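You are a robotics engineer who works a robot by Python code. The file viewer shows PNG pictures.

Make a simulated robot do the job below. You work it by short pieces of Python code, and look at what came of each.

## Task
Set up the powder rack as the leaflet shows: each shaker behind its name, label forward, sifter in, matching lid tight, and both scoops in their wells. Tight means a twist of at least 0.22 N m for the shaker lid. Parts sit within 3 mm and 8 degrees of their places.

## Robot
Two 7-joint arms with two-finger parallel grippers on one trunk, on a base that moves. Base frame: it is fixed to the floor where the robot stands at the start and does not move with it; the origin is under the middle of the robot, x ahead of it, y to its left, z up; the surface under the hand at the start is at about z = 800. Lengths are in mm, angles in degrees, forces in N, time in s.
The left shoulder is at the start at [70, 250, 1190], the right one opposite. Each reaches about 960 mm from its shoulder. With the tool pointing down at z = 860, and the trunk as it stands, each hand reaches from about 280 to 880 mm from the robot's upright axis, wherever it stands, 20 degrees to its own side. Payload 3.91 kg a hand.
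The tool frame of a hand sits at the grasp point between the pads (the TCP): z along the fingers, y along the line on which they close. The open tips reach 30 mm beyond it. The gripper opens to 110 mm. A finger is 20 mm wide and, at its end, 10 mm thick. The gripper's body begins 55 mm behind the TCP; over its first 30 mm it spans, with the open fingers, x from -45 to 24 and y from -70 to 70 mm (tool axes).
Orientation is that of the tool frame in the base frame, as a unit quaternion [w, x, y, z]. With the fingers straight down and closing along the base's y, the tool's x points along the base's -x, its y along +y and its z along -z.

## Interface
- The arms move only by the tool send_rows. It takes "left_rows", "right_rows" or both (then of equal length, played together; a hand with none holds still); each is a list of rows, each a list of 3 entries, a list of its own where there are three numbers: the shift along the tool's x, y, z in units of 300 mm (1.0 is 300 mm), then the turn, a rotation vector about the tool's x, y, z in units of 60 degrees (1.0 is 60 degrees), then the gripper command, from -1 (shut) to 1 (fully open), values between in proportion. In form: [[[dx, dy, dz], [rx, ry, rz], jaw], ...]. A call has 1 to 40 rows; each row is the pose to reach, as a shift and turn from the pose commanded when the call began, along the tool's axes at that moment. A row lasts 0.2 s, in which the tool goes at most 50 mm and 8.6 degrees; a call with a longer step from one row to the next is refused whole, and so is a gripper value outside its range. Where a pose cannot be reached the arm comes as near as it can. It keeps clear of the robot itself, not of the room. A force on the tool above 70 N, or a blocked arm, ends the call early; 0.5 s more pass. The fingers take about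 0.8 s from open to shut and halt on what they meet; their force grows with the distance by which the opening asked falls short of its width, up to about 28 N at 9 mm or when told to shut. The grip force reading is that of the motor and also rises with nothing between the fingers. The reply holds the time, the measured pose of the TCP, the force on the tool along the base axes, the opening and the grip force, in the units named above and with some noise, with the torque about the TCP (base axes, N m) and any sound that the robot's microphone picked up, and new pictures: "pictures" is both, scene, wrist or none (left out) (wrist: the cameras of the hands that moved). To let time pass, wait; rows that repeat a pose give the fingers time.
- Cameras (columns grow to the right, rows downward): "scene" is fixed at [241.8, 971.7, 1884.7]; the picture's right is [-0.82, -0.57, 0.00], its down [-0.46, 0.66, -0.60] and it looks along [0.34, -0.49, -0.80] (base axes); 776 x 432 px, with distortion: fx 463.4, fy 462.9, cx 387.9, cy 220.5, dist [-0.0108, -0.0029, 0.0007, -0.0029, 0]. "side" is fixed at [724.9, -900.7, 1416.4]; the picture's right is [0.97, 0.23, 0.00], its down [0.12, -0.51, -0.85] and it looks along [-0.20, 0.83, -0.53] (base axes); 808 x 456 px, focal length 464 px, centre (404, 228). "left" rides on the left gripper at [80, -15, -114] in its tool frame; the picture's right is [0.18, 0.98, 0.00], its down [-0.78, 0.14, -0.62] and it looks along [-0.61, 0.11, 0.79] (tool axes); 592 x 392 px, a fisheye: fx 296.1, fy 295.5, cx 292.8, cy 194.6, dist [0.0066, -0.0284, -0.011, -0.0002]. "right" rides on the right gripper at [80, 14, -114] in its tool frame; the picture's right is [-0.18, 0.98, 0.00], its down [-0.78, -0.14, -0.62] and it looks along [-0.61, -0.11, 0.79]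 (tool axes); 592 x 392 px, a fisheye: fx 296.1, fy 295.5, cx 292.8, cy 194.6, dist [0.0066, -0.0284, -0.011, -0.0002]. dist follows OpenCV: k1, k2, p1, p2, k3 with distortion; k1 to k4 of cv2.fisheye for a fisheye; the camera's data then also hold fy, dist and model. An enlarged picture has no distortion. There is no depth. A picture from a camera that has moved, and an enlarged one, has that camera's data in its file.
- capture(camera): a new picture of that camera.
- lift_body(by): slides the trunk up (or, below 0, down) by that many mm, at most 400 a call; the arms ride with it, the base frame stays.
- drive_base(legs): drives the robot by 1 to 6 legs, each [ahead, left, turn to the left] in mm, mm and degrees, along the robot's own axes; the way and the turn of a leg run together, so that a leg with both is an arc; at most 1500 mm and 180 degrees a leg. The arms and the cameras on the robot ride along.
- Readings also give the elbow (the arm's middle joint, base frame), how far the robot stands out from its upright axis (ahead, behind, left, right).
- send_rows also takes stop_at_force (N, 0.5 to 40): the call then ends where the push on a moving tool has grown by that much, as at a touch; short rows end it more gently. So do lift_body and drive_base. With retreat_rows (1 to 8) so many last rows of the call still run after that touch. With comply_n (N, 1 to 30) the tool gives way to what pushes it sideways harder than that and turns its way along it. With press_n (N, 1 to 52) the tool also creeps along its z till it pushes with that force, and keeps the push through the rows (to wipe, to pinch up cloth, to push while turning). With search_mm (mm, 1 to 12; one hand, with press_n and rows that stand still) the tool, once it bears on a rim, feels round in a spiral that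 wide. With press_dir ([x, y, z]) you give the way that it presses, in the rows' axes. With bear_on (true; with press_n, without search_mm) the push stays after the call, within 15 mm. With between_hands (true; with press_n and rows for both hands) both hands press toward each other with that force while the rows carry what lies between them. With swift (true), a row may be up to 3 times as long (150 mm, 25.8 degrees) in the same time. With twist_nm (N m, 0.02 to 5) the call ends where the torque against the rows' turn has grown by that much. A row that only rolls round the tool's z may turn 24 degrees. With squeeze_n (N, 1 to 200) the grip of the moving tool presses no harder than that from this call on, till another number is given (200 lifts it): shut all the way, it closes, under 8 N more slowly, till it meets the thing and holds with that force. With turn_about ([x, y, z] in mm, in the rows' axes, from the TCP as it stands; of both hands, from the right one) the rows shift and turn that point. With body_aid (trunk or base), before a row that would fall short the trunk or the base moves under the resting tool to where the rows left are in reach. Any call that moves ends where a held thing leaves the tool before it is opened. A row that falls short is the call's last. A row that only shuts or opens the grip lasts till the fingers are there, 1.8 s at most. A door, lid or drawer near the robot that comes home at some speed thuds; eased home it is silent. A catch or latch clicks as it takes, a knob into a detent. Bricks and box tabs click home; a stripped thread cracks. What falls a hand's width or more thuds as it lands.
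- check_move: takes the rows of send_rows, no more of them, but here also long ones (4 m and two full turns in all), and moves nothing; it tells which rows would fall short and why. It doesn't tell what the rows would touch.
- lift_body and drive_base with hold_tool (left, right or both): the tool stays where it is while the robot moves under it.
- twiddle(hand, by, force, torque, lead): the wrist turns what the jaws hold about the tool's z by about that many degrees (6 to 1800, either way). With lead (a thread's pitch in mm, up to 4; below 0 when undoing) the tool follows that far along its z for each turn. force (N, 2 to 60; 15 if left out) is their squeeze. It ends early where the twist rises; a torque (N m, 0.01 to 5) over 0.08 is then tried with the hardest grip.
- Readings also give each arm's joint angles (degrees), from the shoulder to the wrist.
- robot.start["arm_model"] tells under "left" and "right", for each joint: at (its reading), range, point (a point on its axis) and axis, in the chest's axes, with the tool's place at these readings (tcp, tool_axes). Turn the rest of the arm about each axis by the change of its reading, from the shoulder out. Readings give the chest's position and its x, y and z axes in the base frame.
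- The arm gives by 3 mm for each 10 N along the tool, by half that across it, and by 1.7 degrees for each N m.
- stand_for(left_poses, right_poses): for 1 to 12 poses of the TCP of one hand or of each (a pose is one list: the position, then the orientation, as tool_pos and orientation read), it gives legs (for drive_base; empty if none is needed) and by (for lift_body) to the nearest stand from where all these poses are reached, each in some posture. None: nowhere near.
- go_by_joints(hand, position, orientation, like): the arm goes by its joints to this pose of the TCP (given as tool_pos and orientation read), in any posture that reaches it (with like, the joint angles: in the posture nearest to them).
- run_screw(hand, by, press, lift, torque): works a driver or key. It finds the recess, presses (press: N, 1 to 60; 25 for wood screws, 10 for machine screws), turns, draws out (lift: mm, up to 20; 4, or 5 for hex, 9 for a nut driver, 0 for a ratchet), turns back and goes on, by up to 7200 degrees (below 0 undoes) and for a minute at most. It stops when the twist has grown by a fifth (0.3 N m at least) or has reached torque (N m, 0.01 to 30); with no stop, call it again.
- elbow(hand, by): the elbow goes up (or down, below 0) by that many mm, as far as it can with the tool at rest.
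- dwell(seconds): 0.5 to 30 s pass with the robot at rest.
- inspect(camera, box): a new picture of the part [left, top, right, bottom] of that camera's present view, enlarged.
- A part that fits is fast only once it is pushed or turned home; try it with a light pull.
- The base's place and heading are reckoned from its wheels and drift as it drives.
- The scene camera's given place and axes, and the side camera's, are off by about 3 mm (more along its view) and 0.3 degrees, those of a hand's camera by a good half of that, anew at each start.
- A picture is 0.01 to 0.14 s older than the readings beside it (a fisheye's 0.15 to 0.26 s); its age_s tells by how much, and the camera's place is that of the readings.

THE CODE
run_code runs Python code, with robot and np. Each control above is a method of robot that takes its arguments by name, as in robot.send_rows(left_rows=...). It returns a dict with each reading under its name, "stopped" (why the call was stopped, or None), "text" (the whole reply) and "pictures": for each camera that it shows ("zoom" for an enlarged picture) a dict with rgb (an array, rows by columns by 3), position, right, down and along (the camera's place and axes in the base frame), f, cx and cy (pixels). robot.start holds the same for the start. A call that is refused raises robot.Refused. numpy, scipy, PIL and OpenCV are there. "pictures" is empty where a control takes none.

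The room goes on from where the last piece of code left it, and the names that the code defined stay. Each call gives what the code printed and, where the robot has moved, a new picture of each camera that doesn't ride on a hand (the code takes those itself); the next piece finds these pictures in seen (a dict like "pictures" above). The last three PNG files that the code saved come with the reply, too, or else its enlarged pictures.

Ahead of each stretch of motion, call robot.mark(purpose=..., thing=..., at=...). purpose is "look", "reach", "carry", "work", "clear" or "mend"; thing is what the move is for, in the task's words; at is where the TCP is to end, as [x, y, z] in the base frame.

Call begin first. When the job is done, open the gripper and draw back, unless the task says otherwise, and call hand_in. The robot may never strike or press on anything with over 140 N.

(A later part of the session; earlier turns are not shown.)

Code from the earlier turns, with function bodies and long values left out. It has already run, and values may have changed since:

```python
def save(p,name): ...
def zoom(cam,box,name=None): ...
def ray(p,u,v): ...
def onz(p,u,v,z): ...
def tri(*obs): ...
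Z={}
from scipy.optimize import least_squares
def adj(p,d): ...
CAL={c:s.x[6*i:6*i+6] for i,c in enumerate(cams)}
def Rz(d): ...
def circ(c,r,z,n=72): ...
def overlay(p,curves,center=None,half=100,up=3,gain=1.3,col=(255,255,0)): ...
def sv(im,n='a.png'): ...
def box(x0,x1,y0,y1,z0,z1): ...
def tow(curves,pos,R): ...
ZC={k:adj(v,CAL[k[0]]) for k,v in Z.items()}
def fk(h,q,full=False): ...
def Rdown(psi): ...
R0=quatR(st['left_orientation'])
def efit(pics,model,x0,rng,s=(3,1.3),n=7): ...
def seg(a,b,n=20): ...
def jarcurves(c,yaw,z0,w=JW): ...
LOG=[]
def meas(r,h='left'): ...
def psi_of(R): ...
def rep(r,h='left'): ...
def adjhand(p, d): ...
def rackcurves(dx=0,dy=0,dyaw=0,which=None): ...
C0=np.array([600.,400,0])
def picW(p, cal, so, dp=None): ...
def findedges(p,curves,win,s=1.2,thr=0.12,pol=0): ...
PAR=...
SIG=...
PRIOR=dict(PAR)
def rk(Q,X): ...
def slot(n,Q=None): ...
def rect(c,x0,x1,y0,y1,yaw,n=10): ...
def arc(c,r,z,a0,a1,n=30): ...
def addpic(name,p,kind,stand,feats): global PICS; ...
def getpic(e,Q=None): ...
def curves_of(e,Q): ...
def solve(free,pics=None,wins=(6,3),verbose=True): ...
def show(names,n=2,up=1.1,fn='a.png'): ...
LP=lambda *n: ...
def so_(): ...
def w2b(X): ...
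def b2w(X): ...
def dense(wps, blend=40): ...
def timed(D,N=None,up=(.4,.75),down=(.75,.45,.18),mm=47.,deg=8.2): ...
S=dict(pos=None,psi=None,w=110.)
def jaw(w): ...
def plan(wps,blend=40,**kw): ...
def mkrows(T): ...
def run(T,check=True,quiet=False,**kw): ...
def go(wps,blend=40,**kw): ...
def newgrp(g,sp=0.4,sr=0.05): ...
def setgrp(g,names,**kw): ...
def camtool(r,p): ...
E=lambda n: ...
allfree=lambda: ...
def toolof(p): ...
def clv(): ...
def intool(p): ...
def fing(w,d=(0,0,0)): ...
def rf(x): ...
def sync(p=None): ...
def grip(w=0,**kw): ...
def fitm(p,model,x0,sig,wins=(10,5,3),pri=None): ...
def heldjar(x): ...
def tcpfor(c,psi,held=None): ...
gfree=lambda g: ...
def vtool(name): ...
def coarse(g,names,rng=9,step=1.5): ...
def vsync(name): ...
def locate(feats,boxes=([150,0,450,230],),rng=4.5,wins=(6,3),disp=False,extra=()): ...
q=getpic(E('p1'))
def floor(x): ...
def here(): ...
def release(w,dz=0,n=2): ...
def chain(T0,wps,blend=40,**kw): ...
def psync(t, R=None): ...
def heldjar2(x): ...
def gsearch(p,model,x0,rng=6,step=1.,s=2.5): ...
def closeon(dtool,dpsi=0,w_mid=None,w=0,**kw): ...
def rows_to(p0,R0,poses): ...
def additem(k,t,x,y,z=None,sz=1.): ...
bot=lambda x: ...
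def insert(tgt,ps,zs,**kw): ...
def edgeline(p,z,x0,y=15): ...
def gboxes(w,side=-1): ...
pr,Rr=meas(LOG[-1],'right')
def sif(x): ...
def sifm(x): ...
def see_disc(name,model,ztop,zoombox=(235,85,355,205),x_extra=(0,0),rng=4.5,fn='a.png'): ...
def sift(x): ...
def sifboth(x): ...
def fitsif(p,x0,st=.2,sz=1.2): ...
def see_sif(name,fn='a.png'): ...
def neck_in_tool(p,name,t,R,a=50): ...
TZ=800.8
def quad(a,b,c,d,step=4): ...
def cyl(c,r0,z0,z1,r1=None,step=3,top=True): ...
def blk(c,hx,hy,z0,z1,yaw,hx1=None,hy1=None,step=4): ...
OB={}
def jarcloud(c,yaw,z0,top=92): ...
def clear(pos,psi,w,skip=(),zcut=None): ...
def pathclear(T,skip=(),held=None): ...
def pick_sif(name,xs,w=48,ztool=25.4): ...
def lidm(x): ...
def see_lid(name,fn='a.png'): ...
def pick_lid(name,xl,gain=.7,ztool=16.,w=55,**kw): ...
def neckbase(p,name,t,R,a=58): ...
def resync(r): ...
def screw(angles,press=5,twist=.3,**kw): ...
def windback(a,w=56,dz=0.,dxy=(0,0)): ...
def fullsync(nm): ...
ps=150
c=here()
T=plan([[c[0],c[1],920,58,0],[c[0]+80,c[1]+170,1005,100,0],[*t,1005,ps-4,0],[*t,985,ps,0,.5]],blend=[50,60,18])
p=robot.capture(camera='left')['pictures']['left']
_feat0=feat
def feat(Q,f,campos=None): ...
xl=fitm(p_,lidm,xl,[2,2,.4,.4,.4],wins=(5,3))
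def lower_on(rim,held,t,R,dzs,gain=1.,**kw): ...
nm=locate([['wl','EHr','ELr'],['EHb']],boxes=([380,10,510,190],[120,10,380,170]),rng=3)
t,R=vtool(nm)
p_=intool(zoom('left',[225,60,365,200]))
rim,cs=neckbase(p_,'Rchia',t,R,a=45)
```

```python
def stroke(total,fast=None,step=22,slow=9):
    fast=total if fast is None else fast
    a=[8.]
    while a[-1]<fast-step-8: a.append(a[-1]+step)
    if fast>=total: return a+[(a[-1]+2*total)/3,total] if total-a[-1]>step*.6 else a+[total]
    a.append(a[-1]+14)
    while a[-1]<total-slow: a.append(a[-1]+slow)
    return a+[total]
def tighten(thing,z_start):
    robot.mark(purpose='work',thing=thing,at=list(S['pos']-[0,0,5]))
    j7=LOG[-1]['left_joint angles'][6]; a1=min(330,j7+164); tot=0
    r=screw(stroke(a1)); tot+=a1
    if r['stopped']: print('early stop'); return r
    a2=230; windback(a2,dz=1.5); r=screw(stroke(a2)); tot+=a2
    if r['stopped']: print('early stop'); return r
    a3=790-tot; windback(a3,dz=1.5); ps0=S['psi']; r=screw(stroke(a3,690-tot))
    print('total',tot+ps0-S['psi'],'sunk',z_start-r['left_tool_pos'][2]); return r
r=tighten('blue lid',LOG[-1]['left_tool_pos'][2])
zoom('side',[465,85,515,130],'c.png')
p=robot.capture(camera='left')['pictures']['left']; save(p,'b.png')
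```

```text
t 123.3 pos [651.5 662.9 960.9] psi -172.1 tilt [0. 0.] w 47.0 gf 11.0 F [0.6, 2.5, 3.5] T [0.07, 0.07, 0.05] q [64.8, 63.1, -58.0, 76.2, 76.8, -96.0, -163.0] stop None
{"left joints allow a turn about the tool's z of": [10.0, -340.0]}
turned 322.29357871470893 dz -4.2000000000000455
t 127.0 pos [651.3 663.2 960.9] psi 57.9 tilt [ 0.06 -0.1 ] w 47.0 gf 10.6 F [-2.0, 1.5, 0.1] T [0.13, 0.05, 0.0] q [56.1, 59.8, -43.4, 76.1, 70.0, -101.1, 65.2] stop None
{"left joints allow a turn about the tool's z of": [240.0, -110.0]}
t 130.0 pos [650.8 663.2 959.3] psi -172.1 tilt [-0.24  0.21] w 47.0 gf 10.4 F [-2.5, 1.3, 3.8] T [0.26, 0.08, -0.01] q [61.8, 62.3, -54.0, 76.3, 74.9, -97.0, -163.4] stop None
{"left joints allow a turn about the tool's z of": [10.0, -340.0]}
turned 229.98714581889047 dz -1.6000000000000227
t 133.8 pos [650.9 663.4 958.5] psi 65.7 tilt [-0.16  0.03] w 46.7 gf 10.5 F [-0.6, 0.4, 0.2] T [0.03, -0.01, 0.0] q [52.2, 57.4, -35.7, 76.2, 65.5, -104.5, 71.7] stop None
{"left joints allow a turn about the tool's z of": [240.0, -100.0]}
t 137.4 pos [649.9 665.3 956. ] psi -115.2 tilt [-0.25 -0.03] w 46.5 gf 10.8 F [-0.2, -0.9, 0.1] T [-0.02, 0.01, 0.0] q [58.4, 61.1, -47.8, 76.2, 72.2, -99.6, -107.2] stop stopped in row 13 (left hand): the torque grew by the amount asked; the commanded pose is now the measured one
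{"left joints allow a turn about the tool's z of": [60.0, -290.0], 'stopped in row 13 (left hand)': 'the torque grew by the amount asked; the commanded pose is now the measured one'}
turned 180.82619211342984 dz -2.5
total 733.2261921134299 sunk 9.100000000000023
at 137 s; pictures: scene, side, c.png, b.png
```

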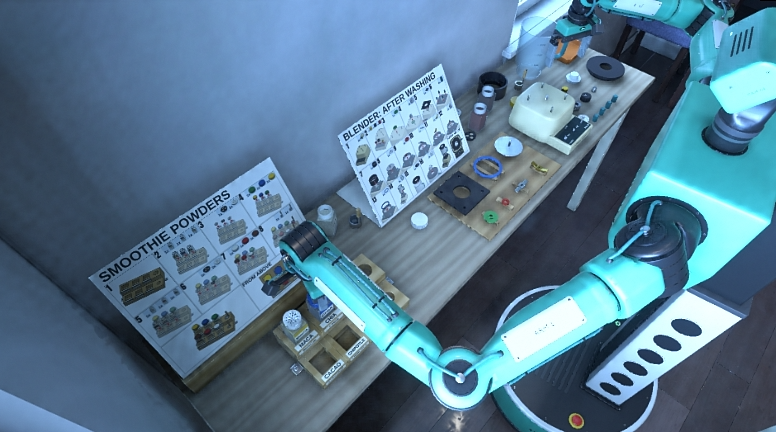

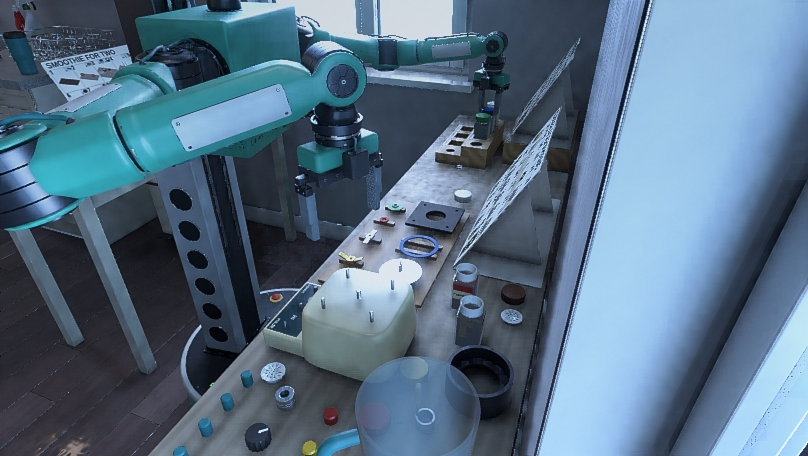

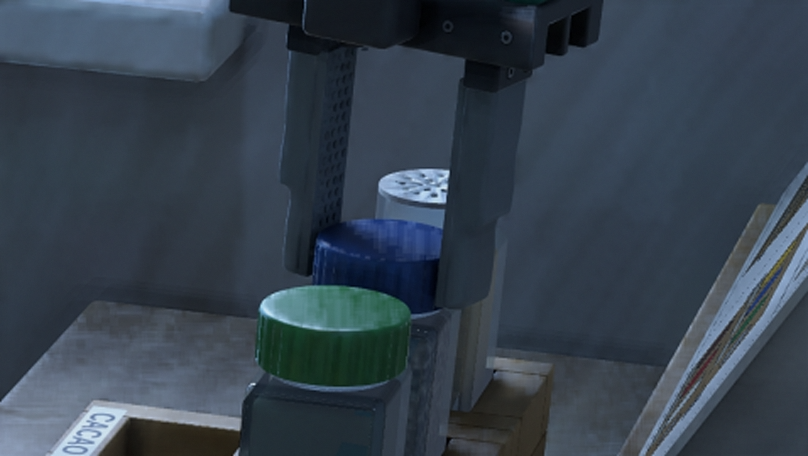

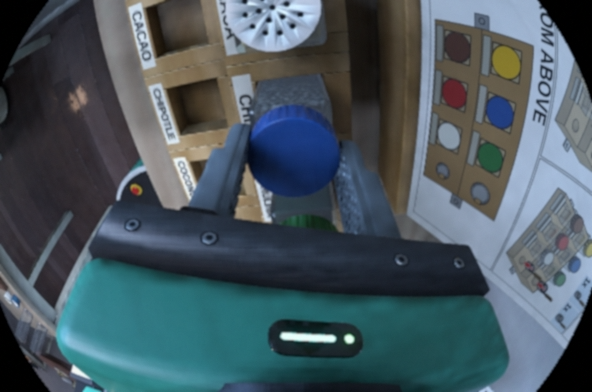

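```python
OB['Rchia']=np.vstack([jarcloud(slot('chia'),-8,847),cyl(slot('chia'),24,925,944)])
for n_,z_,w_,rg in[('yellow',834,58,range(-50,35,10)),('red',834,58,range(-100,100,15)),('brown',834,58,range(-130,130,15)),('W3',836,50,range(-130,130,15)),('K2',836,50,range(-130,130,15)),('W4',836,50,range(-130,130,15))]:
    print(n_)
    for psi in rg: print('  ',psi,clear(np.array([PAR[n_+'x']+1,PAR[n_+'y'],z_]),psi,w_,[n_]+(['Jchip','Jcacao','yellow'] if n_!='yellow' else []))[:3])
```

```text
yellow
   -50 [('blender', (0.0, 6)), ('collar', (17.5, 4)), ('Jcacao', (32.0, 6))]
   -40 [('blender', (0.0, 6)), ('collar', (24.6, 4)), ('scoopS', (33.4, 7))]
   -30 [('blender', (0.0, 6)), ('collar', (32.4, 4)), ('scoopS', (33.0, 6))]
   -20 [('blender', (8.0, 6)), ('scoopS', (23.2, 6)), ('Jcacao', (31.1, 6))]
   -10 [('blender', (14.0, 10)), ('scoopS', (18.0, 6)), ('Jcacao', (31.1, 6))]
   0 [('blender', (8.8, 6)), ('scoopS', (20.4, 6)), ('Jcacao', (36.8, 6))]
   10 [('blender', (0.2, 6)), ('scoopS', (22.3, 6)), ('collar', (38.6, 1))]
   20 [('blender', (0.0, 6)), ('scoopS', (21.7, 6)), ('collar', (32.2, 1))]
   30 [('blender', (0.0, 6)), ('scoopS', (18.6, 6)), ('collar', (24.4, 1))]
red
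   -100 [('jug', (0.0, 9)), ('scoopS', (3.0, 6)), ('blender', (16.4, 10))]
   -85 [('jug', (0.0, 9)), ('scoopS', (3.0, 6)), ('blender', (14.0, 10))]
   -70 [('jug', (0.0, 9)), ('scoopS', (3.0, 6)), ('blender', (14.0, 10))]
   -55 [('jug', (0.0, 9)), ('scoopS', (3.0, 6)), ('blender', (28.0, 10))]
   -40 [('jug', (0.0, 9)), ('scoopS', (6.6, 6)), ('blender', (26.5, 6))]
   -25 [('jug', (0.0, 9)), ('scoopS', (11.1, 7)), ('blender', (12.4, 6))]
   -10 [('jug', (0.0, 9)), ('blender', (5.3, 6)), ('scoopS', (12.5, 7))]
   5 [('jug', (0.0, 6)), ('blender', (8.1, 6)), ('scoopS', (15.7, 7))]
   20 [('jug', (0.0, 6)), ('blender', (6.2, 6)), ('scoopS', (15.0, 7))]
   35 [('jug', (0.0, 6)), ('blender', (6.4, 6)), ('scoopS', (11.9, 7))]
   50 [('jug', (0.0, 6)), ('scoopS', (11.8, 7)), ('blender', (14.8, 6))]
   65 [('jug', (0.0, 6)), ('scoopS', (8.5, 6)), ('blender', (18.1, 7))]
   80 [('jug', (0.0, 10)), ('scoopS', (3.0, 6)), ('blender', (22.8, 7))]
   95 [('jug', (0.0, 10)), ('scoopS', (3.0, 6)), ('blender', (26.0, 7))]
brown
   -130 [('blLeaf', (0.0, 9)), ('wall', (0.0, 6)), ('W3', (22.8, 3))]
   -115 [('blLeaf', (0.0, 9)), ('wall', (0.0, 6)), ('W3', (32.0, 3))]
   -100 [('blLeaf', (0.0, 9)), ('wall', (0.0, 6)), ('K2', (37.3, 1))]
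   -85 [('blLeaf', (0.0, 10)), ('wall', (0.0, 6)), ('K2', (36.9, 1))]
   -70 [('blLeaf', (0.0, 10)), ('wall', (0.0, 6)), ('W3', (33.7, 0))]
   -55 [('blLeaf', (0.0, 10)), ('wall', (0.0, 9)), ('W3', (25.1, 0))]
   -40 [('blLeaf', (0.0, 11)), ('wall', (0.0, 9)), ('W3', (15.7, 0))]
   -25 [('blLeaf', (0.0, 9)), ('wall', (0.0, 9)), ('W3', (9.2, 0))]
   -10 [('blLeaf', (0.0, 9)), ('wall', (0.0, 9)), ('W3', (8.1, 0))]
   5 [('blLeaf', (0.0, 9)), ('wall', (0.0, 9)), ('W3', (8.6, 0))]
   20 [('blLeaf', (0.0, 9)), ('wall', (0.0, 9)), ('W3', (8.4, 0))]
   35 [('blLeaf', (0.0, 9)), ('wall', (0.0, 6)), ('W3', (13.8, 0))]
   50 [('blLeaf', (0.0, 9)), ('wall', (0.0, 6)), ('W3', (22.8, 0))]
   65 [('blLeaf', (0.0, 9)), ('wall', (0.0, 6)), ('W3', (32.0, 0))]
   80 [('blLeaf', (0.0, 9)), ('wall', (0.0, 6)), ('K2', (37.3, 4))]
   95 [('blLeaf', (0.0, 9)), ('wall', (0.0, 6)), ('K2', (36.9, 4))]
   110 [('blLeaf', (0.0, 9)), ('wall', (0.0, 6)), ('W3', (33.7, 3))]
   125 [('blLeaf', (0.0, 9)), ('wall', (0.0, 10)), ('W3', (25.1, 3))]
W3
   -130 [('wall', (0.0, 6)), ('brown', (18.7, 0)), ('blLeaf', (30.8, 9))]
   -115 [('wall', (0.0, 6)), ('brown', (27.4, 0)), ('blLeaf', (38.6, 9))]
   -100 [('wall', (0.0, 6)), ('blLeaf', (14.6, 10)), ('brown', (34.3, 0))]
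   -85 [('wall', (0.0, 6)), ('blLeaf', (11.8, 10)), ('brown', (37.5, 3))]
   -70 [('wall', (0.0, 6)), ('blLeaf', (15.2, 10)), ('brown', (30.6, 3))]
   -55 [('wall', (0.0, 6)), ('brown', (22.7, 3)), ('blLeaf', (29.1, 9))]
   -40 [('wall', (0.0, 6)), ('brown', (14.5, 3)), ('blLeaf', (30.8, 9))]
   -25 [('wall', (0.0, 7)), ('brown', (9.0, 3)), ('blLeaf', (38.6, 9))]
   -10 [('wall', (0.0, 9)), ('brown', (8.3, 3)), ('blLeaf', (52.3, 9))]
   5 [('wall', (0.0, 7)), ('brown', (9.1, 3)), ('blLeaf', (51.7, 9))]
   20 [('wall', (0.0, 7)), ('brown', (8.0, 3)), ('blLeaf', (41.4, 9))]
   35 [('wall', (0.0, 6)), ('brown', (11.6, 3)), ('blLeaf', (29.1, 9))]
   50 [('wall', (0.0, 6)), ('brown', (18.7, 3)), ('blLeaf', (30.8, 9))]
   65 [('wall', (0.0, 6)), ('brown', (27.4, 3)), ('blLeaf', (38.6, 9))]
   80 [('wall', (0.0, 6)), ('brown', (34.3, 3)), ('blLeaf', (52.3, 9))]
   95 [('wall', (0.0, 6)), ('brown', (37.5, 0)), ('blLeaf', (51.7, 9))]
   110 [('wall', (0.0, 6)), ('brown', (30.6, 0)), ('blLeaf', (41.4, 9))]
   125 [('wall', (0.0, 6)), ('brown', (22.7, 0)), ('blLeaf', (29.1, 9))]
K2
   -130 [('blLeaf', (0.0, 10)), ('brown', (37.8, 4)), ('W3', (63.8, 4))]
   -115 [('blLeaf', (0.0, 10)), ('brown', (33.3, 4)), ('W3', (62.7, 4))]
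   -100 [('blLeaf', (0.0, 9)), ('brown', (33.5, 4)), ('W3', (64.4, 4))]
   -85 [('blLeaf', (6.5, 8)), ('brown', (33.1, 4)), ('W3', (70.0, 4))]
   -70 [('blLeaf', (6.2, 6)), ('brown', (33.9, 4)), ('wall', (72.2, 9))]
   -55 [('blLeaf', (0.0, 6)), ('brown', (39.3, 4)), ('wall', (68.4, 9))]
   -40 [('blLeaf', (0.0, 6)), ('brown', (48.0, 4)), ('wall', (70.5, 9))]
   -25 [('blLeaf', (0.0, 6)), ('brown', (57.7, 3)), ('wall', (78.2, 9))]
   -10 [('blLeaf', (0.0, 6)), ('brown', (64.9, 3)), ('W3', (81.6, 0))]
   5 [('blLeaf', (0.0, 6)), ('brown', (63.4, 0)), ('W3', (72.7, 1))]
   20 [('blLeaf', (8.2, 6)), ('brown', (55.8, 0)), ('W3', (65.9, 1))]
   35 [('blLeaf', (4.1, 7)), ('brown', (46.0, 1)), ('blender', (59.9, 10))]
   50 [('blLeaf', (7.9, 7)), ('brown', (37.8, 1)), ('blender', (60.3, 10))]
   65 [('blLeaf', (8.9, 9)), ('brown', (33.3, 1)), ('blender', (62.6, 10))]
   80 [('blLeaf', (0.0, 9)), ('brown', (33.5, 1)), ('W3', (64.4, 1))]
   95 [('blLeaf', (5.1, 7)), ('brown', (33.1, 1)), ('W3', (70.0, 1))]
   110 [('blLeaf', (6.2, 6)), ('brown', (33.9, 1)), ('wall', (72.1, 10))]
   125 [('blLeaf', (0.0, 6)), ('brown', (39.3, 1)), ('wall', (53.6, 10))]
W4
   -130 [('blender', (16.5, 10)), ('red', (127.1, 6)), ('jug', (137.2, 6))]
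   -115 [('blender', (30.9, 1)), ('red', (128.1, 4)), ('jug', (132.9, 9))]
   -100 [('blender', (24.8, 6)), ('jug', (119.0, 9)), ('red', (128.8, 4))]
   -85 [('blender', (10.6, 6)), ('jug', (112.3, 9)), ('red', (126.9, 6))]
   -70 [('blender', (0.0, 6)), ('jug', (116.0, 9)), ('red', (128.9, 6))]
   -55 [('blender', (0.0, 6)), ('jug', (128.9, 9)), ('red', (136.2, 6))]
   -40 [('blender', (0.0, 6)), ('jug', (137.6, 9)), ('red', (142.2, 7))]
   -25 [('blender', (0.0, 6)), ('jug', (132.9, 9)), ('red', (145.8, 7))]
   -10 [('blender', (7.8, 6)), ('jug', (119.0, 9)), ('red', (148.2, 7))]
   5 [('blender', (10.0, 4)), ('jug', (112.3, 9)), ('red', (143.4, 7))]
   20 [('blender', (8.6, 7)), ('jug', (116.0, 9)), ('red', (141.0, 6))]
   35 [('blender', (13.4, 7)), ('jug', (128.9, 9)), ('red', (131.6, 6))]
   50 [('blender', (14.5, 7)), ('red', (127.1, 6)), ('jug', (137.2, 6))]
   65 [('blender', (11.6, 7)), ('red', (128.1, 1)), ('jug', (132.9, 9))]
   80 [('blender', (7.1, 7)), ('jug', (119.0, 9)), ('red', (128.8, 1))]
   95 [('blender', (10.6, 6)), ('jug', (112.3, 9)), ('red', (126.9, 6))]
   110 [('blender', (0.0, 6)), ('jug', (90.3, 10)), ('red', (128.9, 6))]
   125 [('blender', (0.0, 6)), ('jug', (81.7, 10)), ('red', (136.2, 6))]
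at 137 s; pictures: none, as the robot has not moved
```

```python
fx=lambda p,c: adj(p,np.array([PAR['c%s%d'%(c,i)] for i in range(6)]))
R1=robot.capture(camera='right')['pictures']['right']; save(R1,'a.png')
Z['s11']=zoom('scene',[440,0,600,110],'b.png')
Z['d9']=zoom('side',[480,200,700,456],'c.png')
```

```text
at 137 s; pictures: a.png, b.png, c.png
```

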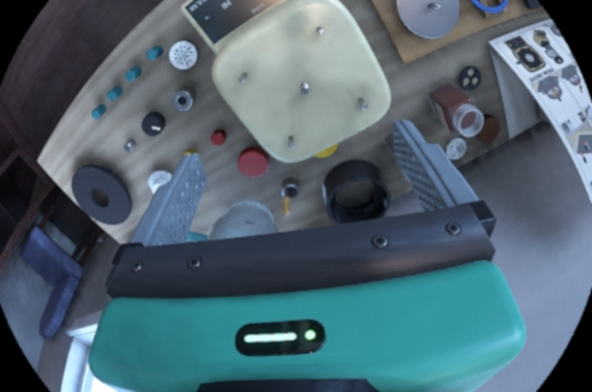

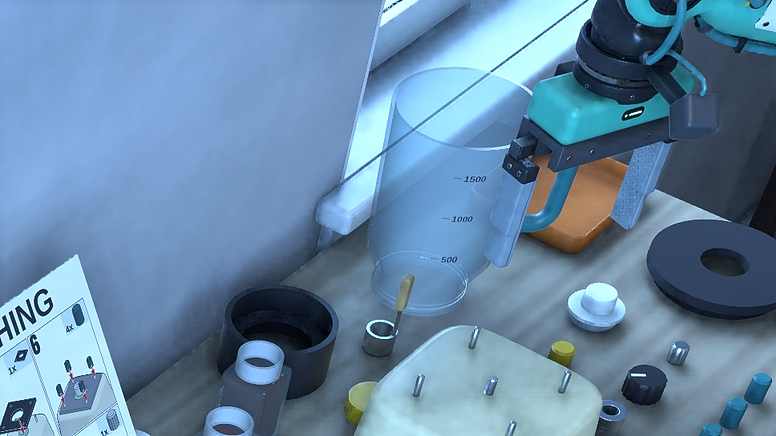

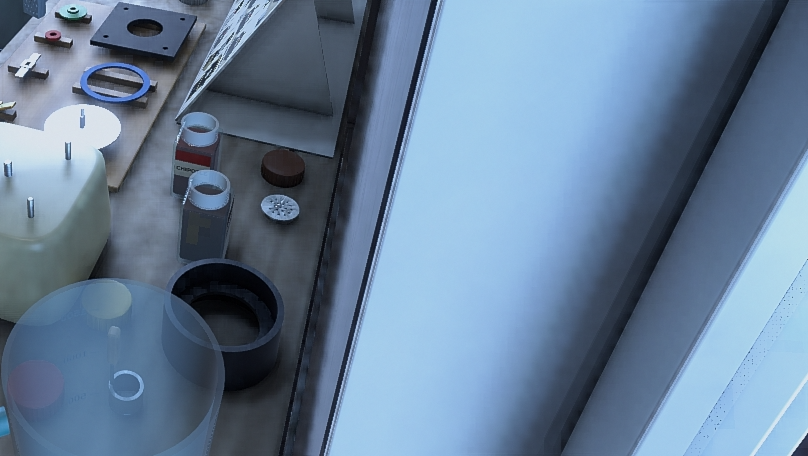

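```python
s11=fx(Z['s11'],'s'); d9=fx(Z['d9'],'d')
def vline(obs):
    A=[];b=[]
    for p,u,v in obs:
        o,d=ray(p,u,v); n=np.array([-d[1],d[0]]); n/=np.linalg.norm(n); A.append(n); b.append(n@o[:2])
    x=np.linalg.lstsq(np.array(A),np.array(b),rcond=None)[0]; return x,np.array(A)@x-b
tb=lambda X: Rz(8.04)[:2,:2]@np.array(X[:2])
x,e=vline([(s11,382,0),(s11,339,186),(d9,443,0),(d9,328,456)]); print('window edge',x,e,'table coords',tb(x))
print('table back edge',[tb(onz(d9,u,v,TZ)) for u,v in[(331,200),(281,445)]],[tb(onz(s11,u,v,TZ)) for u,v in[(140,388),(215,332),(315,255)]])
for k in('W3','brown','red','K2'): print(k,tb([PAR[k+'x'],PAR[k+'y']]))
d8=fx(Z['d8'],'d')
def jug(x): return [circ(x,x[3],x[2],90)]
A=[(s11,400,92),(s11,450,68),(s11,470,148),(s11,420,130),(s11,520,85),(s11,510,147),(d9,2,370),(d9,110,278),(d9,223,390),(d9,30,308),(d9,200,320)]
s=least_squares(lambda x:[np.linalg.norm(onz(p,u,v,x[2])[:2]-x[:2])-x[3] for p,u,v in A],[662,-578,990,69]); print('jug rim',s.x,s.fun)
print('blLeaf TR',tri((s11,77,255),(fx(Z['d6'],'d'),446,223)),tri((s11,77,255),(adj(R0,CAL['r']),584,254)))
Z['d10']=zoom('side',[250,20,420,190]); d10=fx(Z['d10'],'d'); pr,Rr=meas(LOG[-1],'right'); pr=b2w(pr)
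q=LOG[-1]['right_joint angles']; tcp,Rt,pts,ax=fk('right',q,True); a6=Rr@Rt.T@ax[5]; a5=Rr@Rt.T@ax[4]; wc=pr-Rr[:,2]*190
def cyl3(c,a,r,h0,h1):
    u=np.cross(a,[0.01,0.02,1]); u/=np.linalg.norm(u); v=np.cross(a,u); t=np.linspace(0,2*np.pi,80)[:,None]
    return [c+a*h+r*(np.cos(t)*u+np.sin(t)*v) for h in(h0,h1)]
sv(overlay(d10,cyl3(wc,a6,42,-42,42)+cyl3(pr,Rr[:,2],39,-112,-135)+tow(box(-22,22,-60,60,-104,-72),pr,Rr)+tow(box(-45,-22,-18,18,-110,-66),pr,Rr),up=1.6,gain=1.4),'a.png')
```

```text
window edge [ 784.07 -633.69] [-0.18  0.18 -0.2   0.2 ] table coords [ 864.99 -517.8 ]
table back edge [array([841.86, -50.62]), array([ 842.12, -361.11])] [array([ 841.53, -170.61]), array([ 840.23, -285.56]), array([ 840.59, -453.04])]
W3 [792.21 -93.52]
brown [782.65 -26.27]
red [ 641.19 -393.89]
K2 [684.06 -33.18]
jug rim [ 661.5  -573.78  991.42   65.56] [-2.34 -0.16  0.17 -2.75 -1.25  1.36  0.07  0.84  3.7  -0.2   0.57]
Traceback (most recent call last):
  File "code80", line 16, in <module>
    print('blLeaf TR',tri((s11,77,255),(fx(Z['d6'],'d'),446,223)),tri((s11,77,255),(adj(R0,CAL['r']),584,254)))
                                                                                    ~~~^^^^^^^^^^^^^
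  File "code13", line 6, in adj
    q=dict(p); R=Rot.from_rotvec(np.radians(d[3:6])).as_matrix()
ValueError: dictionary update sequence element #0 has length 3; 2 is required
at 137 s; pictures: none, as the robot has not moved
```

```python
print('blLeaf TR',tri((s11,77,255),(fx(Z['d6'],'d'),446,223)))
print('BR',tri((ZC['r1'],577,140),(fx(Z['d6'],'d'),299,389)),'edge dir', [tb(v) for v in ([640.5,-68.5],[697.5,347.5],[844.5,328])])
Z['d10']=zoom('side',[250,20,420,190]); d10=fx(Z['d10'],'d'); pr,Rr=meas(LOG[-1],'right'); pr=b2w(pr)
q=LOG[-1]['right_joint angles']; tcp,Rt,pts,ax=fk('right',q,True); a6=Rr@Rt.T@ax[5]; a5=Rr@Rt.T@ax[4]; wc=pr-Rr[:,2]*190
def cyl3(c,a,r,h0,h1):
    u=np.cross(a,[0.01,0.02,1]); u/=np.linalg.norm(u); v=np.cross(a,u); t=np.linspace(0,2*np.pi,80)[:,None]
    return [c+a*h+r*(np.cos(t)*u+np.sin(t)*v) for h in(h0,h1)]
sv(overlay(d10,cyl3(wc,a6,42,-42,42)+cyl3(pr,Rr[:,2],39,-112,-135)+tow(box(-22,22,-60,60,-104,-72),pr,Rr)+tow(box(-45,-22,-18,18,-110,-66),pr,Rr),up=1.6,gain=1.4),'a.png')
Z['s12']=zoom('scene',[520,0,640,70]); s12=fx(Z['s12'],'s')
sv(overlay(s12,cyl3(wc,a6,42,-42,42)+cyl3(pr,Rr[:,2],39,-112,-135)+tow(box(68,105,-2,34,-140,-104),pr,Rr),up=1.5,gain=1.1),'b.png')
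```

```text
blLeaf TR (array([ 790.45,  -79.61, 1074.45]), [8.4, 8.4])
BR (array([640.28, -67.69, 806.21]), [0.4, 0.4]) edge dir [array([643.79,  21.76]), array([642.04, 441.64]), array([790.32, 442.89])]
at 137 s; pictures: a.png, b.png
```

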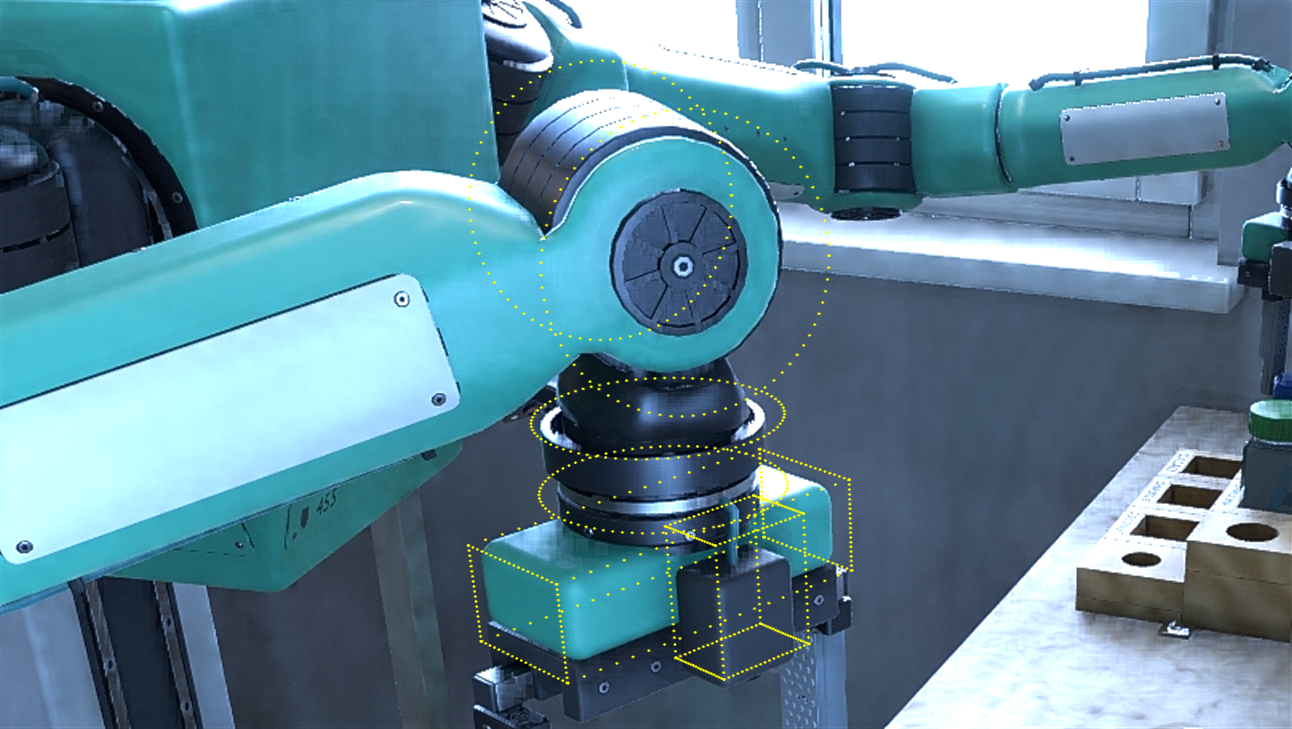

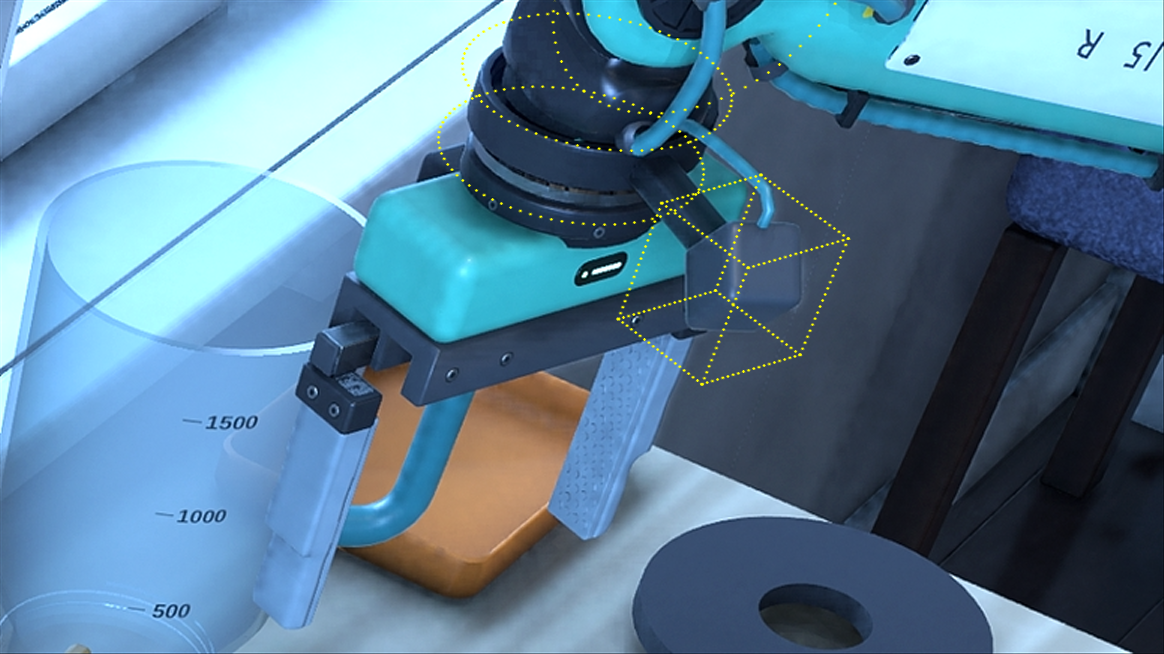

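```python
nm=locate(['L_chip','P_chip','P_cacao','L_cacao'],boxes=([110,0,330,200],),rng=4.5)
fullsync(nm); S['w']=0
c=here(); ps=S['psi']+so_()[2]
robot.mark(purpose='clear',thing='blue lid',at=list(w2b([475,400,1020])))
T=chain(release(58,0,2),[[c[0],c[1],1003,ps+4,60],[475,400,1020,-55,58]],blend=[22])
pathclear(T[4:]); print(len(T))
r=run(T)
robot.mark(purpose='reach',thing='yellow lid',at=[618,-377,834])
r=robot.drive_base(legs=[[73,-95,-38]]); LOG.append(r); print(r['text'])
L3=robot.capture(camera='left')['pictures']['left']; save(L3,'a.png')
```

```text
coarse [ 0.89 -1.5  -1.5 ]
{'ng18_0': -1.24, 'ng18_1': -1.14, 'ng18_2': -0.75, 'ng18_3': -0.04, 'ng18_4': 0.01, 'ng18_5': -0.05}
{'g18_0': (0.37, 1.0)}
['g18_0'] tool [647.69 660.99 957.52] psi -115.28 tilt [-0.24  0.09]
clearance []
14
t 140.5 pos [ 478.2  400.8 1022.2] psi -55.0 tilt [ 0.05 -0.15] w 58.6 gf 0.0 F [0.5, 0.4, 0.4] T [0.0, 0.02, 0.01] q [64.2, 63.3, -56.0, 127.4, 87.1, -105.0, 5.2] stop None
{"left joints allow a turn about the tool's z of": [170.0, -160.0]}
world [ 477.97  399.61 1022.2 ] cmd [ 475.  400. 1020.]
time_s: 142.7
left_tool_pos: [606.9, -42.1, 1021.8]
left_orientation: [0.001, 0.723, 0.691, -0.002]
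left_wrist_force: [0.2, 0.5, -0.8]
left_wrist_torque: [-0.03, -0.03, 0.01]
left_width: 58.6
left_grip_force: 0.0
left_joint angles: [64.1, 63.4, -56.0, 127.4, 87.1, -104.9, 5.1]
left_elbow: [635.0, 317.6, 1116.3]
right_tool_pos: [177.7, -635.9, 1086.3]
right_orientation: [0.003, 0.555, 0.832, 0.002]
right_wrist_force: [0.6, 0.2, 0.0]
right_wrist_torque: [0.02, -0.03, 0.0]
right_width: 110.1
right_grip_force: 0.0
right_joint angles: [88.1, 79.0, -74.2, 116.1, -84.1, 102.1, -112.1]
right_elbow: [-186.4, -614.1, 1193.6]
trunk travel left (down, up): [-627.0, 313.0]
robot x, y, heading: [68.2, -10.2, -37.4]
stands out: [521.0, 290.0, 682.0, 713.0]
chest position: [70.8, -10.2, 1191.8]
chest axes: [[0.7951, -0.6065, -0.0025], [0.6065, 0.7951, -0.0007], [0.0024, -0.001, 1.0]]
at 143 s; pictures: scene, side, a.png
```

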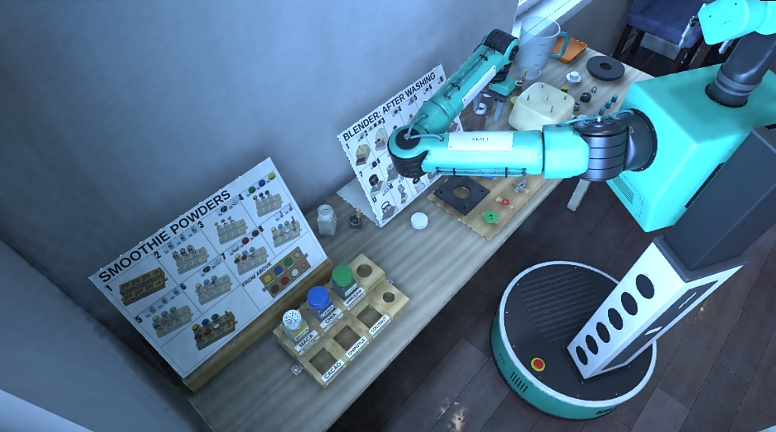

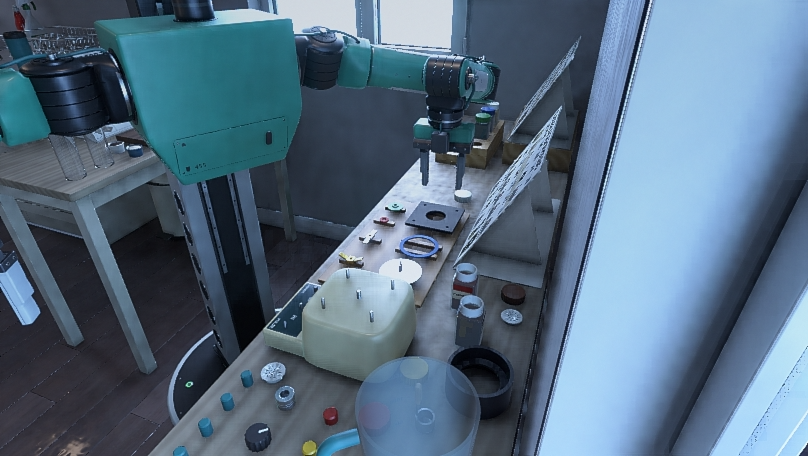

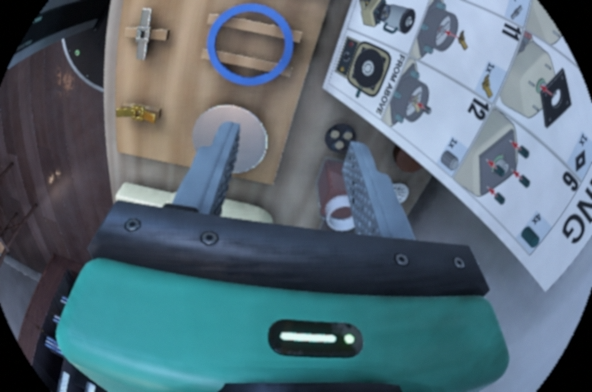

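```python
STAND=2
addpic('d2',Z['d2'],'d',0,['Jchip','Jcacao','W3','brown']); addpic('d4',Z['d4'],'d',0,['W4']); addpic('d7',Z['d7'],'d',0,['yellow','red'])
addpic('s6',Z['s6'],'s',0,['Jchip','Jcacao','K2'])
RG=['Jchip','Jcacao','W3','brown','W4','yellow','red','K2']
solve([k+a for k in RG for a in 'xy'],['d2','d4','d7','s6'],wins=(7,4,3))
Z['q1']=zoom('left',[290,60,420,240]); q1=adjhand(Z['q1'],clv())
save(Z['q1'],'a.png'); show(['d2','d4','d7','s6'],up=.85,fn='b.png')
```

```text
{'Jchipx': 677.76, 'Jchipy': -184.71, 'Jcacaox': 697.82, 'Jcacaoy': -278.9, 'W3x': 771.72, 'W3y': -203.15, 'brownx': 772.42, 'browny': -135.89, 'W4x': 391.41, 'W4y': -431.07, 'yellowx': 617.99, 'yellowy': -374.68, 'redx': 579.88, 'redy': -477.51, 'K2x': 671.69, 'K2y': -127.81}
{'d2': (0.26, 0.99), 'd4': (0.26, 0.96), 'd7': (0.42, 0.39), 's6': (0.25, 0.9)}
at 143 s; pictures: a.png, b.png
```

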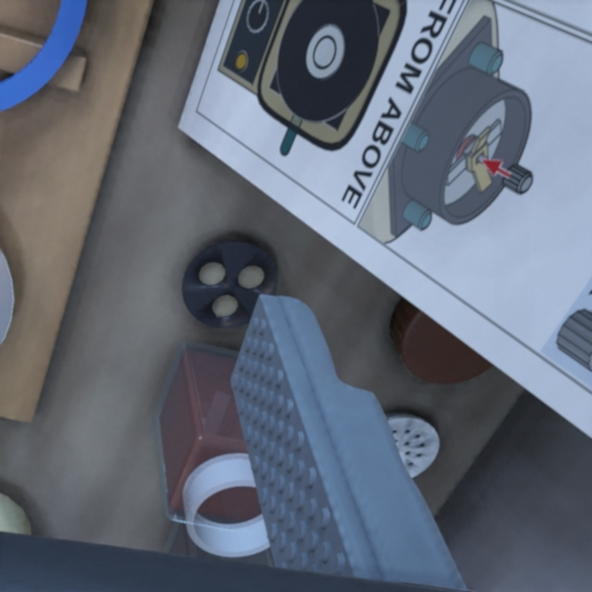

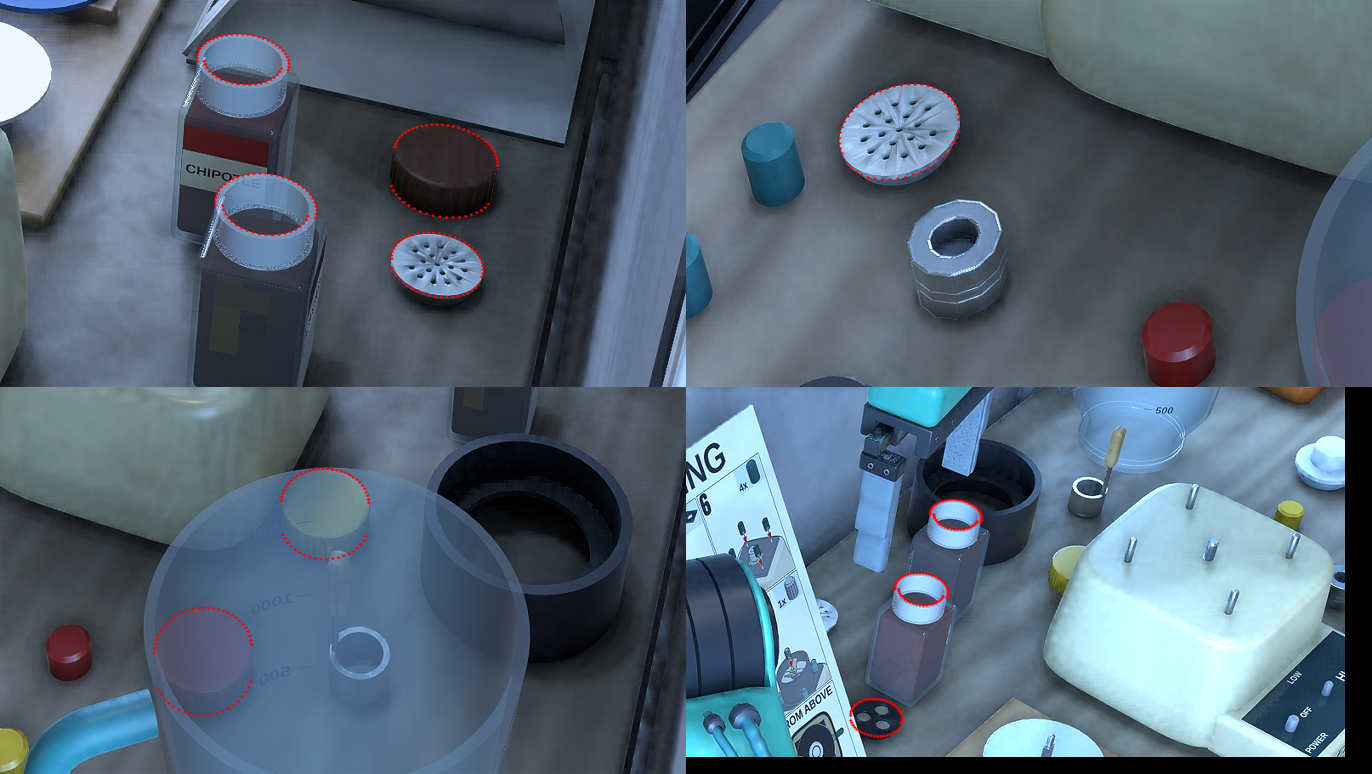

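```python
PAR['yellowx'],PAR['yellowy'],PAR['redx'],PAR['redy']=619,-377,580.6,-480
pp=[((229,284),[672.8,-128.6,811.2]),((179,128),[640.3,-67.7,805.5]),((33,421),[597.5,-214,803]),((231,504),[677.8,-184.7,892.7])]
for (u,v),X in pp: print(onz(q1,u,v,X[2]),X)
a,b=onz(q1,33,421,806),onz(q1,155,0,806); print('board edge',np.degrees(np.arctan2(-(b-a)[0],(b-a)[1])))
a,b=onz(q1,179,128,805.5),onz(q1,222,0,805.5); print('leaflet edge',np.degrees(np.arctan2(-(b-a)[0],(b-a)[1])))
def rs(s): return np.r_[np.concatenate([(Rz(s[2])@(onz(q1,u,v,X[2])-C0)+C0+[s[0],s[1],0]-X)[:2] for (u,v),X in pp]),s[2]/.5]
s=least_squares(rs,[0,0,0]); print(s.x,s.fun)
for i in range(3): PAR['so2_%d'%i]=float(s.x[i])
addpic('q1',Z['q1'],'l',2,['K2','Jchip','W3','brown']); setgrp('q',['q1'],sp=2,sr=.15)
show(['q1'],n=1)
```

```text
[ 674.43 -118.37  811.2 ] [672.8, -128.6, 811.2]
[641.98 -60.28 805.5 ] [640.3, -67.7, 805.5]
[ 600.37 -205.58  803.  ] [597.5, -214, 803]
[ 676.26 -168.29  892.7 ] [677.8, -184.7, 892.7]
board edge -7.64748744815332
leaflet edge -7.797982515398936
[  3.66 -10.21  -0.51] [ 0.64 -0.62  1.22 -3.14  1.11 -1.77 -2.97  5.54 -1.03]
at 143 s; pictures: a.png
```

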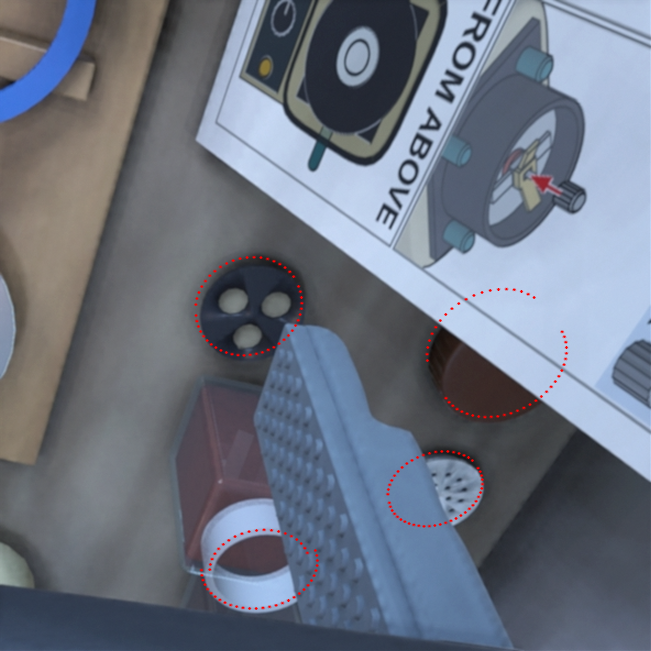

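```python
pp=pp[:3]
def rs(s): return np.r_[np.concatenate([(Rz(s[2])@(onz(q1,u,v,X[2])-C0)+C0+[s[0],s[1],0]-X)[:2] for (u,v),X in pp]),(s[2]+.3)/.1]
s=least_squares(rs,[0,0,0]); print(s.x,s.fun)
for i in range(3): PAR['so2_%d'%i]=float(s.x[i])
E('q1')['feats']=['K2']
TB=lambda x,y,z: Rz(-8.04)@np.array([x,y,z],float)
OB['wall']=quad(TB(865,-520,800),TB(865,1100,800),TB(865,1100,1400),TB(865,-520,1400),10)
OB['jug']=np.vstack([cyl([662.5,-577],46,TZ,830,58,top=False),cyl([662,-576],58,830,992,68.5,top=False),blk([572,-566],25,10,860,975,-8)])
def gboxes(w,side=-1):
    h=w/2; B=[]
    for s in(-1,1):
        for x,y0,y1,z0,z1 in[(10,h,h+10,6,30),(10.5,h,h+16,-45,6),(13,h-3,h+17,-62,-40)]:
            B.append([-x,x,min(s*y0,s*y1),max(s*y0,s*y1),z0,z1])
    B+=[[-24,24,-60,60,-108,-55],[-45,-20,-20,20,-112,-62],[68,108,side*16-19,side*16+19,-144,-102],[30,80,-20,20,-140,-118]]
    return B
BN=['tip-','fing-','car-','tip+','fing+','car+','body','box','cam','camarm','flange','wrist','forearm']
def shoulder():
    r=LOG[-1]; return b2w(np.array(r['chest position'])+np.array(r['chest axes']).T@[64.9,248.6,.9])
def elbow_of(wc,elz):
    sh=shoulder(); d=wc-sh; L=np.linalg.norm(d); u=d/L; a=min((400.5**2-370.5**2+L*L)/(2*L),400); r=np.sqrt(400.5**2-a*a)
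    l=np.cross([0,0,1],u); l/=np.linalg.norm(l); up=np.cross(u,l); c=sh+a*u
    s=np.clip((elz-c[2])/(r*up[2]),-1,1); return c+r*(s*up+np.sqrt(1-s*s)*l)
def clear(pos,psi,w,skip=(),elz=1090,R=None,el=None):
    R=Rdown(psi) if R is None else R; B=np.array(gboxes(w),float); out={}
    wc=pos-R[:,2]*190; el=elbow_of(wc,elz) if el is None else el; f=el-wc; Lf=np.linalg.norm(f); f/=Lf; a6=np.cross(f,R[:,2]); a6/=np.linalg.norm(a6)
    for k,Pc in OB.items():
        if k in skip: continue
        Pn=Pc[np.linalg.norm(Pc-wc,axis=1)<460]
        if not len(Pn): continue
        X=(Pn-pos)@R; near=np.linalg.norm(X-[0,0,-60],axis=1)<200; ds=[]
        if near.any():
            Xn=X[near]; d=np.maximum(np.maximum(B[None,:,0::2]-Xn[:,None,:],Xn[:,None,:]-B[None,:,1::2]),0); ds=list(np.linalg.norm(d,axis=2).min(0))
        else: ds=[200]*len(B)
        cy=lambda rad,h,r,h0,h1: np.hypot(np.maximum(rad-r,0),np.maximum(np.maximum(h0-h,h-h1),0)).min()
        ds.append(cy(np.hypot(X[:,0],X[:,1]),X[:,2],38,-165,-105))
        Y=Pn-wc; h=Y@a6; ds.append(cy(np.linalg.norm(Y-np.outer(h,a6),axis=1),h,35,-46,46))
        h=np.clip(Y@f,25,Lf); ds.append(max(0,(np.linalg.norm(Y-np.outer(h,f),axis=1)-(48+12*h/Lf)).min()))
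        i=int(np.argmin(ds)); out[k]=(round(float(ds[i]),1),BN[i])
    return sorted(out.items(),key=lambda a:a[1][0])
def pathclear(T,skip=(),held=None,elz=1090):
    T=np.array(T); best={}
    for a,b in zip(T[:-1],T[1:]):
        for f in(.5,1):
            t=a+(b-a)*f; w=t[4] if t[4]>0 else (held[0] if held else 40)
            res=clear(t[:3],t[3],w,skip,elz=max(elz,t[2]+120))
            if held:
                for k,Pc in OB.items():
                    if k in skip: continue
                    X=Pc-t[:3]; d=np.hypot(np.maximum(np.hypot(X[:,0],X[:,1])-held[1],0),np.maximum(np.maximum(-held[2]-X[:,2],X[:,2]-30),0)).min(); res.append((k,(round(float(d),1),'held')))
            for k,v in res:
                if k not in best or v[0]<best[k][0]: best[k]=(*v,np.round(t[:4]).tolist())
    print('clearance',sorted([(k,v) for k,v in best.items() if v[0]<30],key=lambda a:a[1][0])); return min(v[0] for v in best.values())
pm,Rm=meas(LOG[-1]); t_,R_=toolof(L3); S['pos']=(pm+t_)/2; S['psi']=(psi_of(Rm)+psi_of(R_))/2; S['R']=Rdown(S['psi'])
m=[PAR['yellowx'],PAR['yellowy']]
T=plan([[m[0],m[1]+20,1000,-14,58],[*m,955,-8,58]],blend=30); pathclear(T,skip=['yellow']); pathclear([[*m,955,-8,58],[*m,900,-8,58],[*m,834,-8,58]],skip=['yellow'])
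r=run(T); print(r['left_elbow'])
p=robot.capture(camera='left')['pictures']['left']; save(p,'b.png')
```

```text
[ 0.83 -8.49 -0.31] [-0.38  1.35 -0.01 -1.29  0.39 -0.06 -0.14]
clearance []
clearance [('blender', (14.0, 'cam', [619, -377, 834, -8])), ('scoopS', (19.5, 'body', [619, -377, 834, -8]))]
t 145.8 pos [ 623.7 -369.8  956. ] psi -7.3 tilt [0.12 0.11] w 58.6 gf 0.1 F [-0.2, 0.5, 0.2] T [-0.03, 0.03, -0.02] q [76.1, 17.7, -75.0, 78.9, 74.7, -97.5, 88.3] stop None
{"left joints allow a turn about the tool's z of": [260.0, -90.0]}
world [ 620.32 -378.4   956.  ] cmd [ 619. -377.  955.]
[635.4, 0.7, 1106.0]
at 146 s; pictures: scene, side, b.png
```

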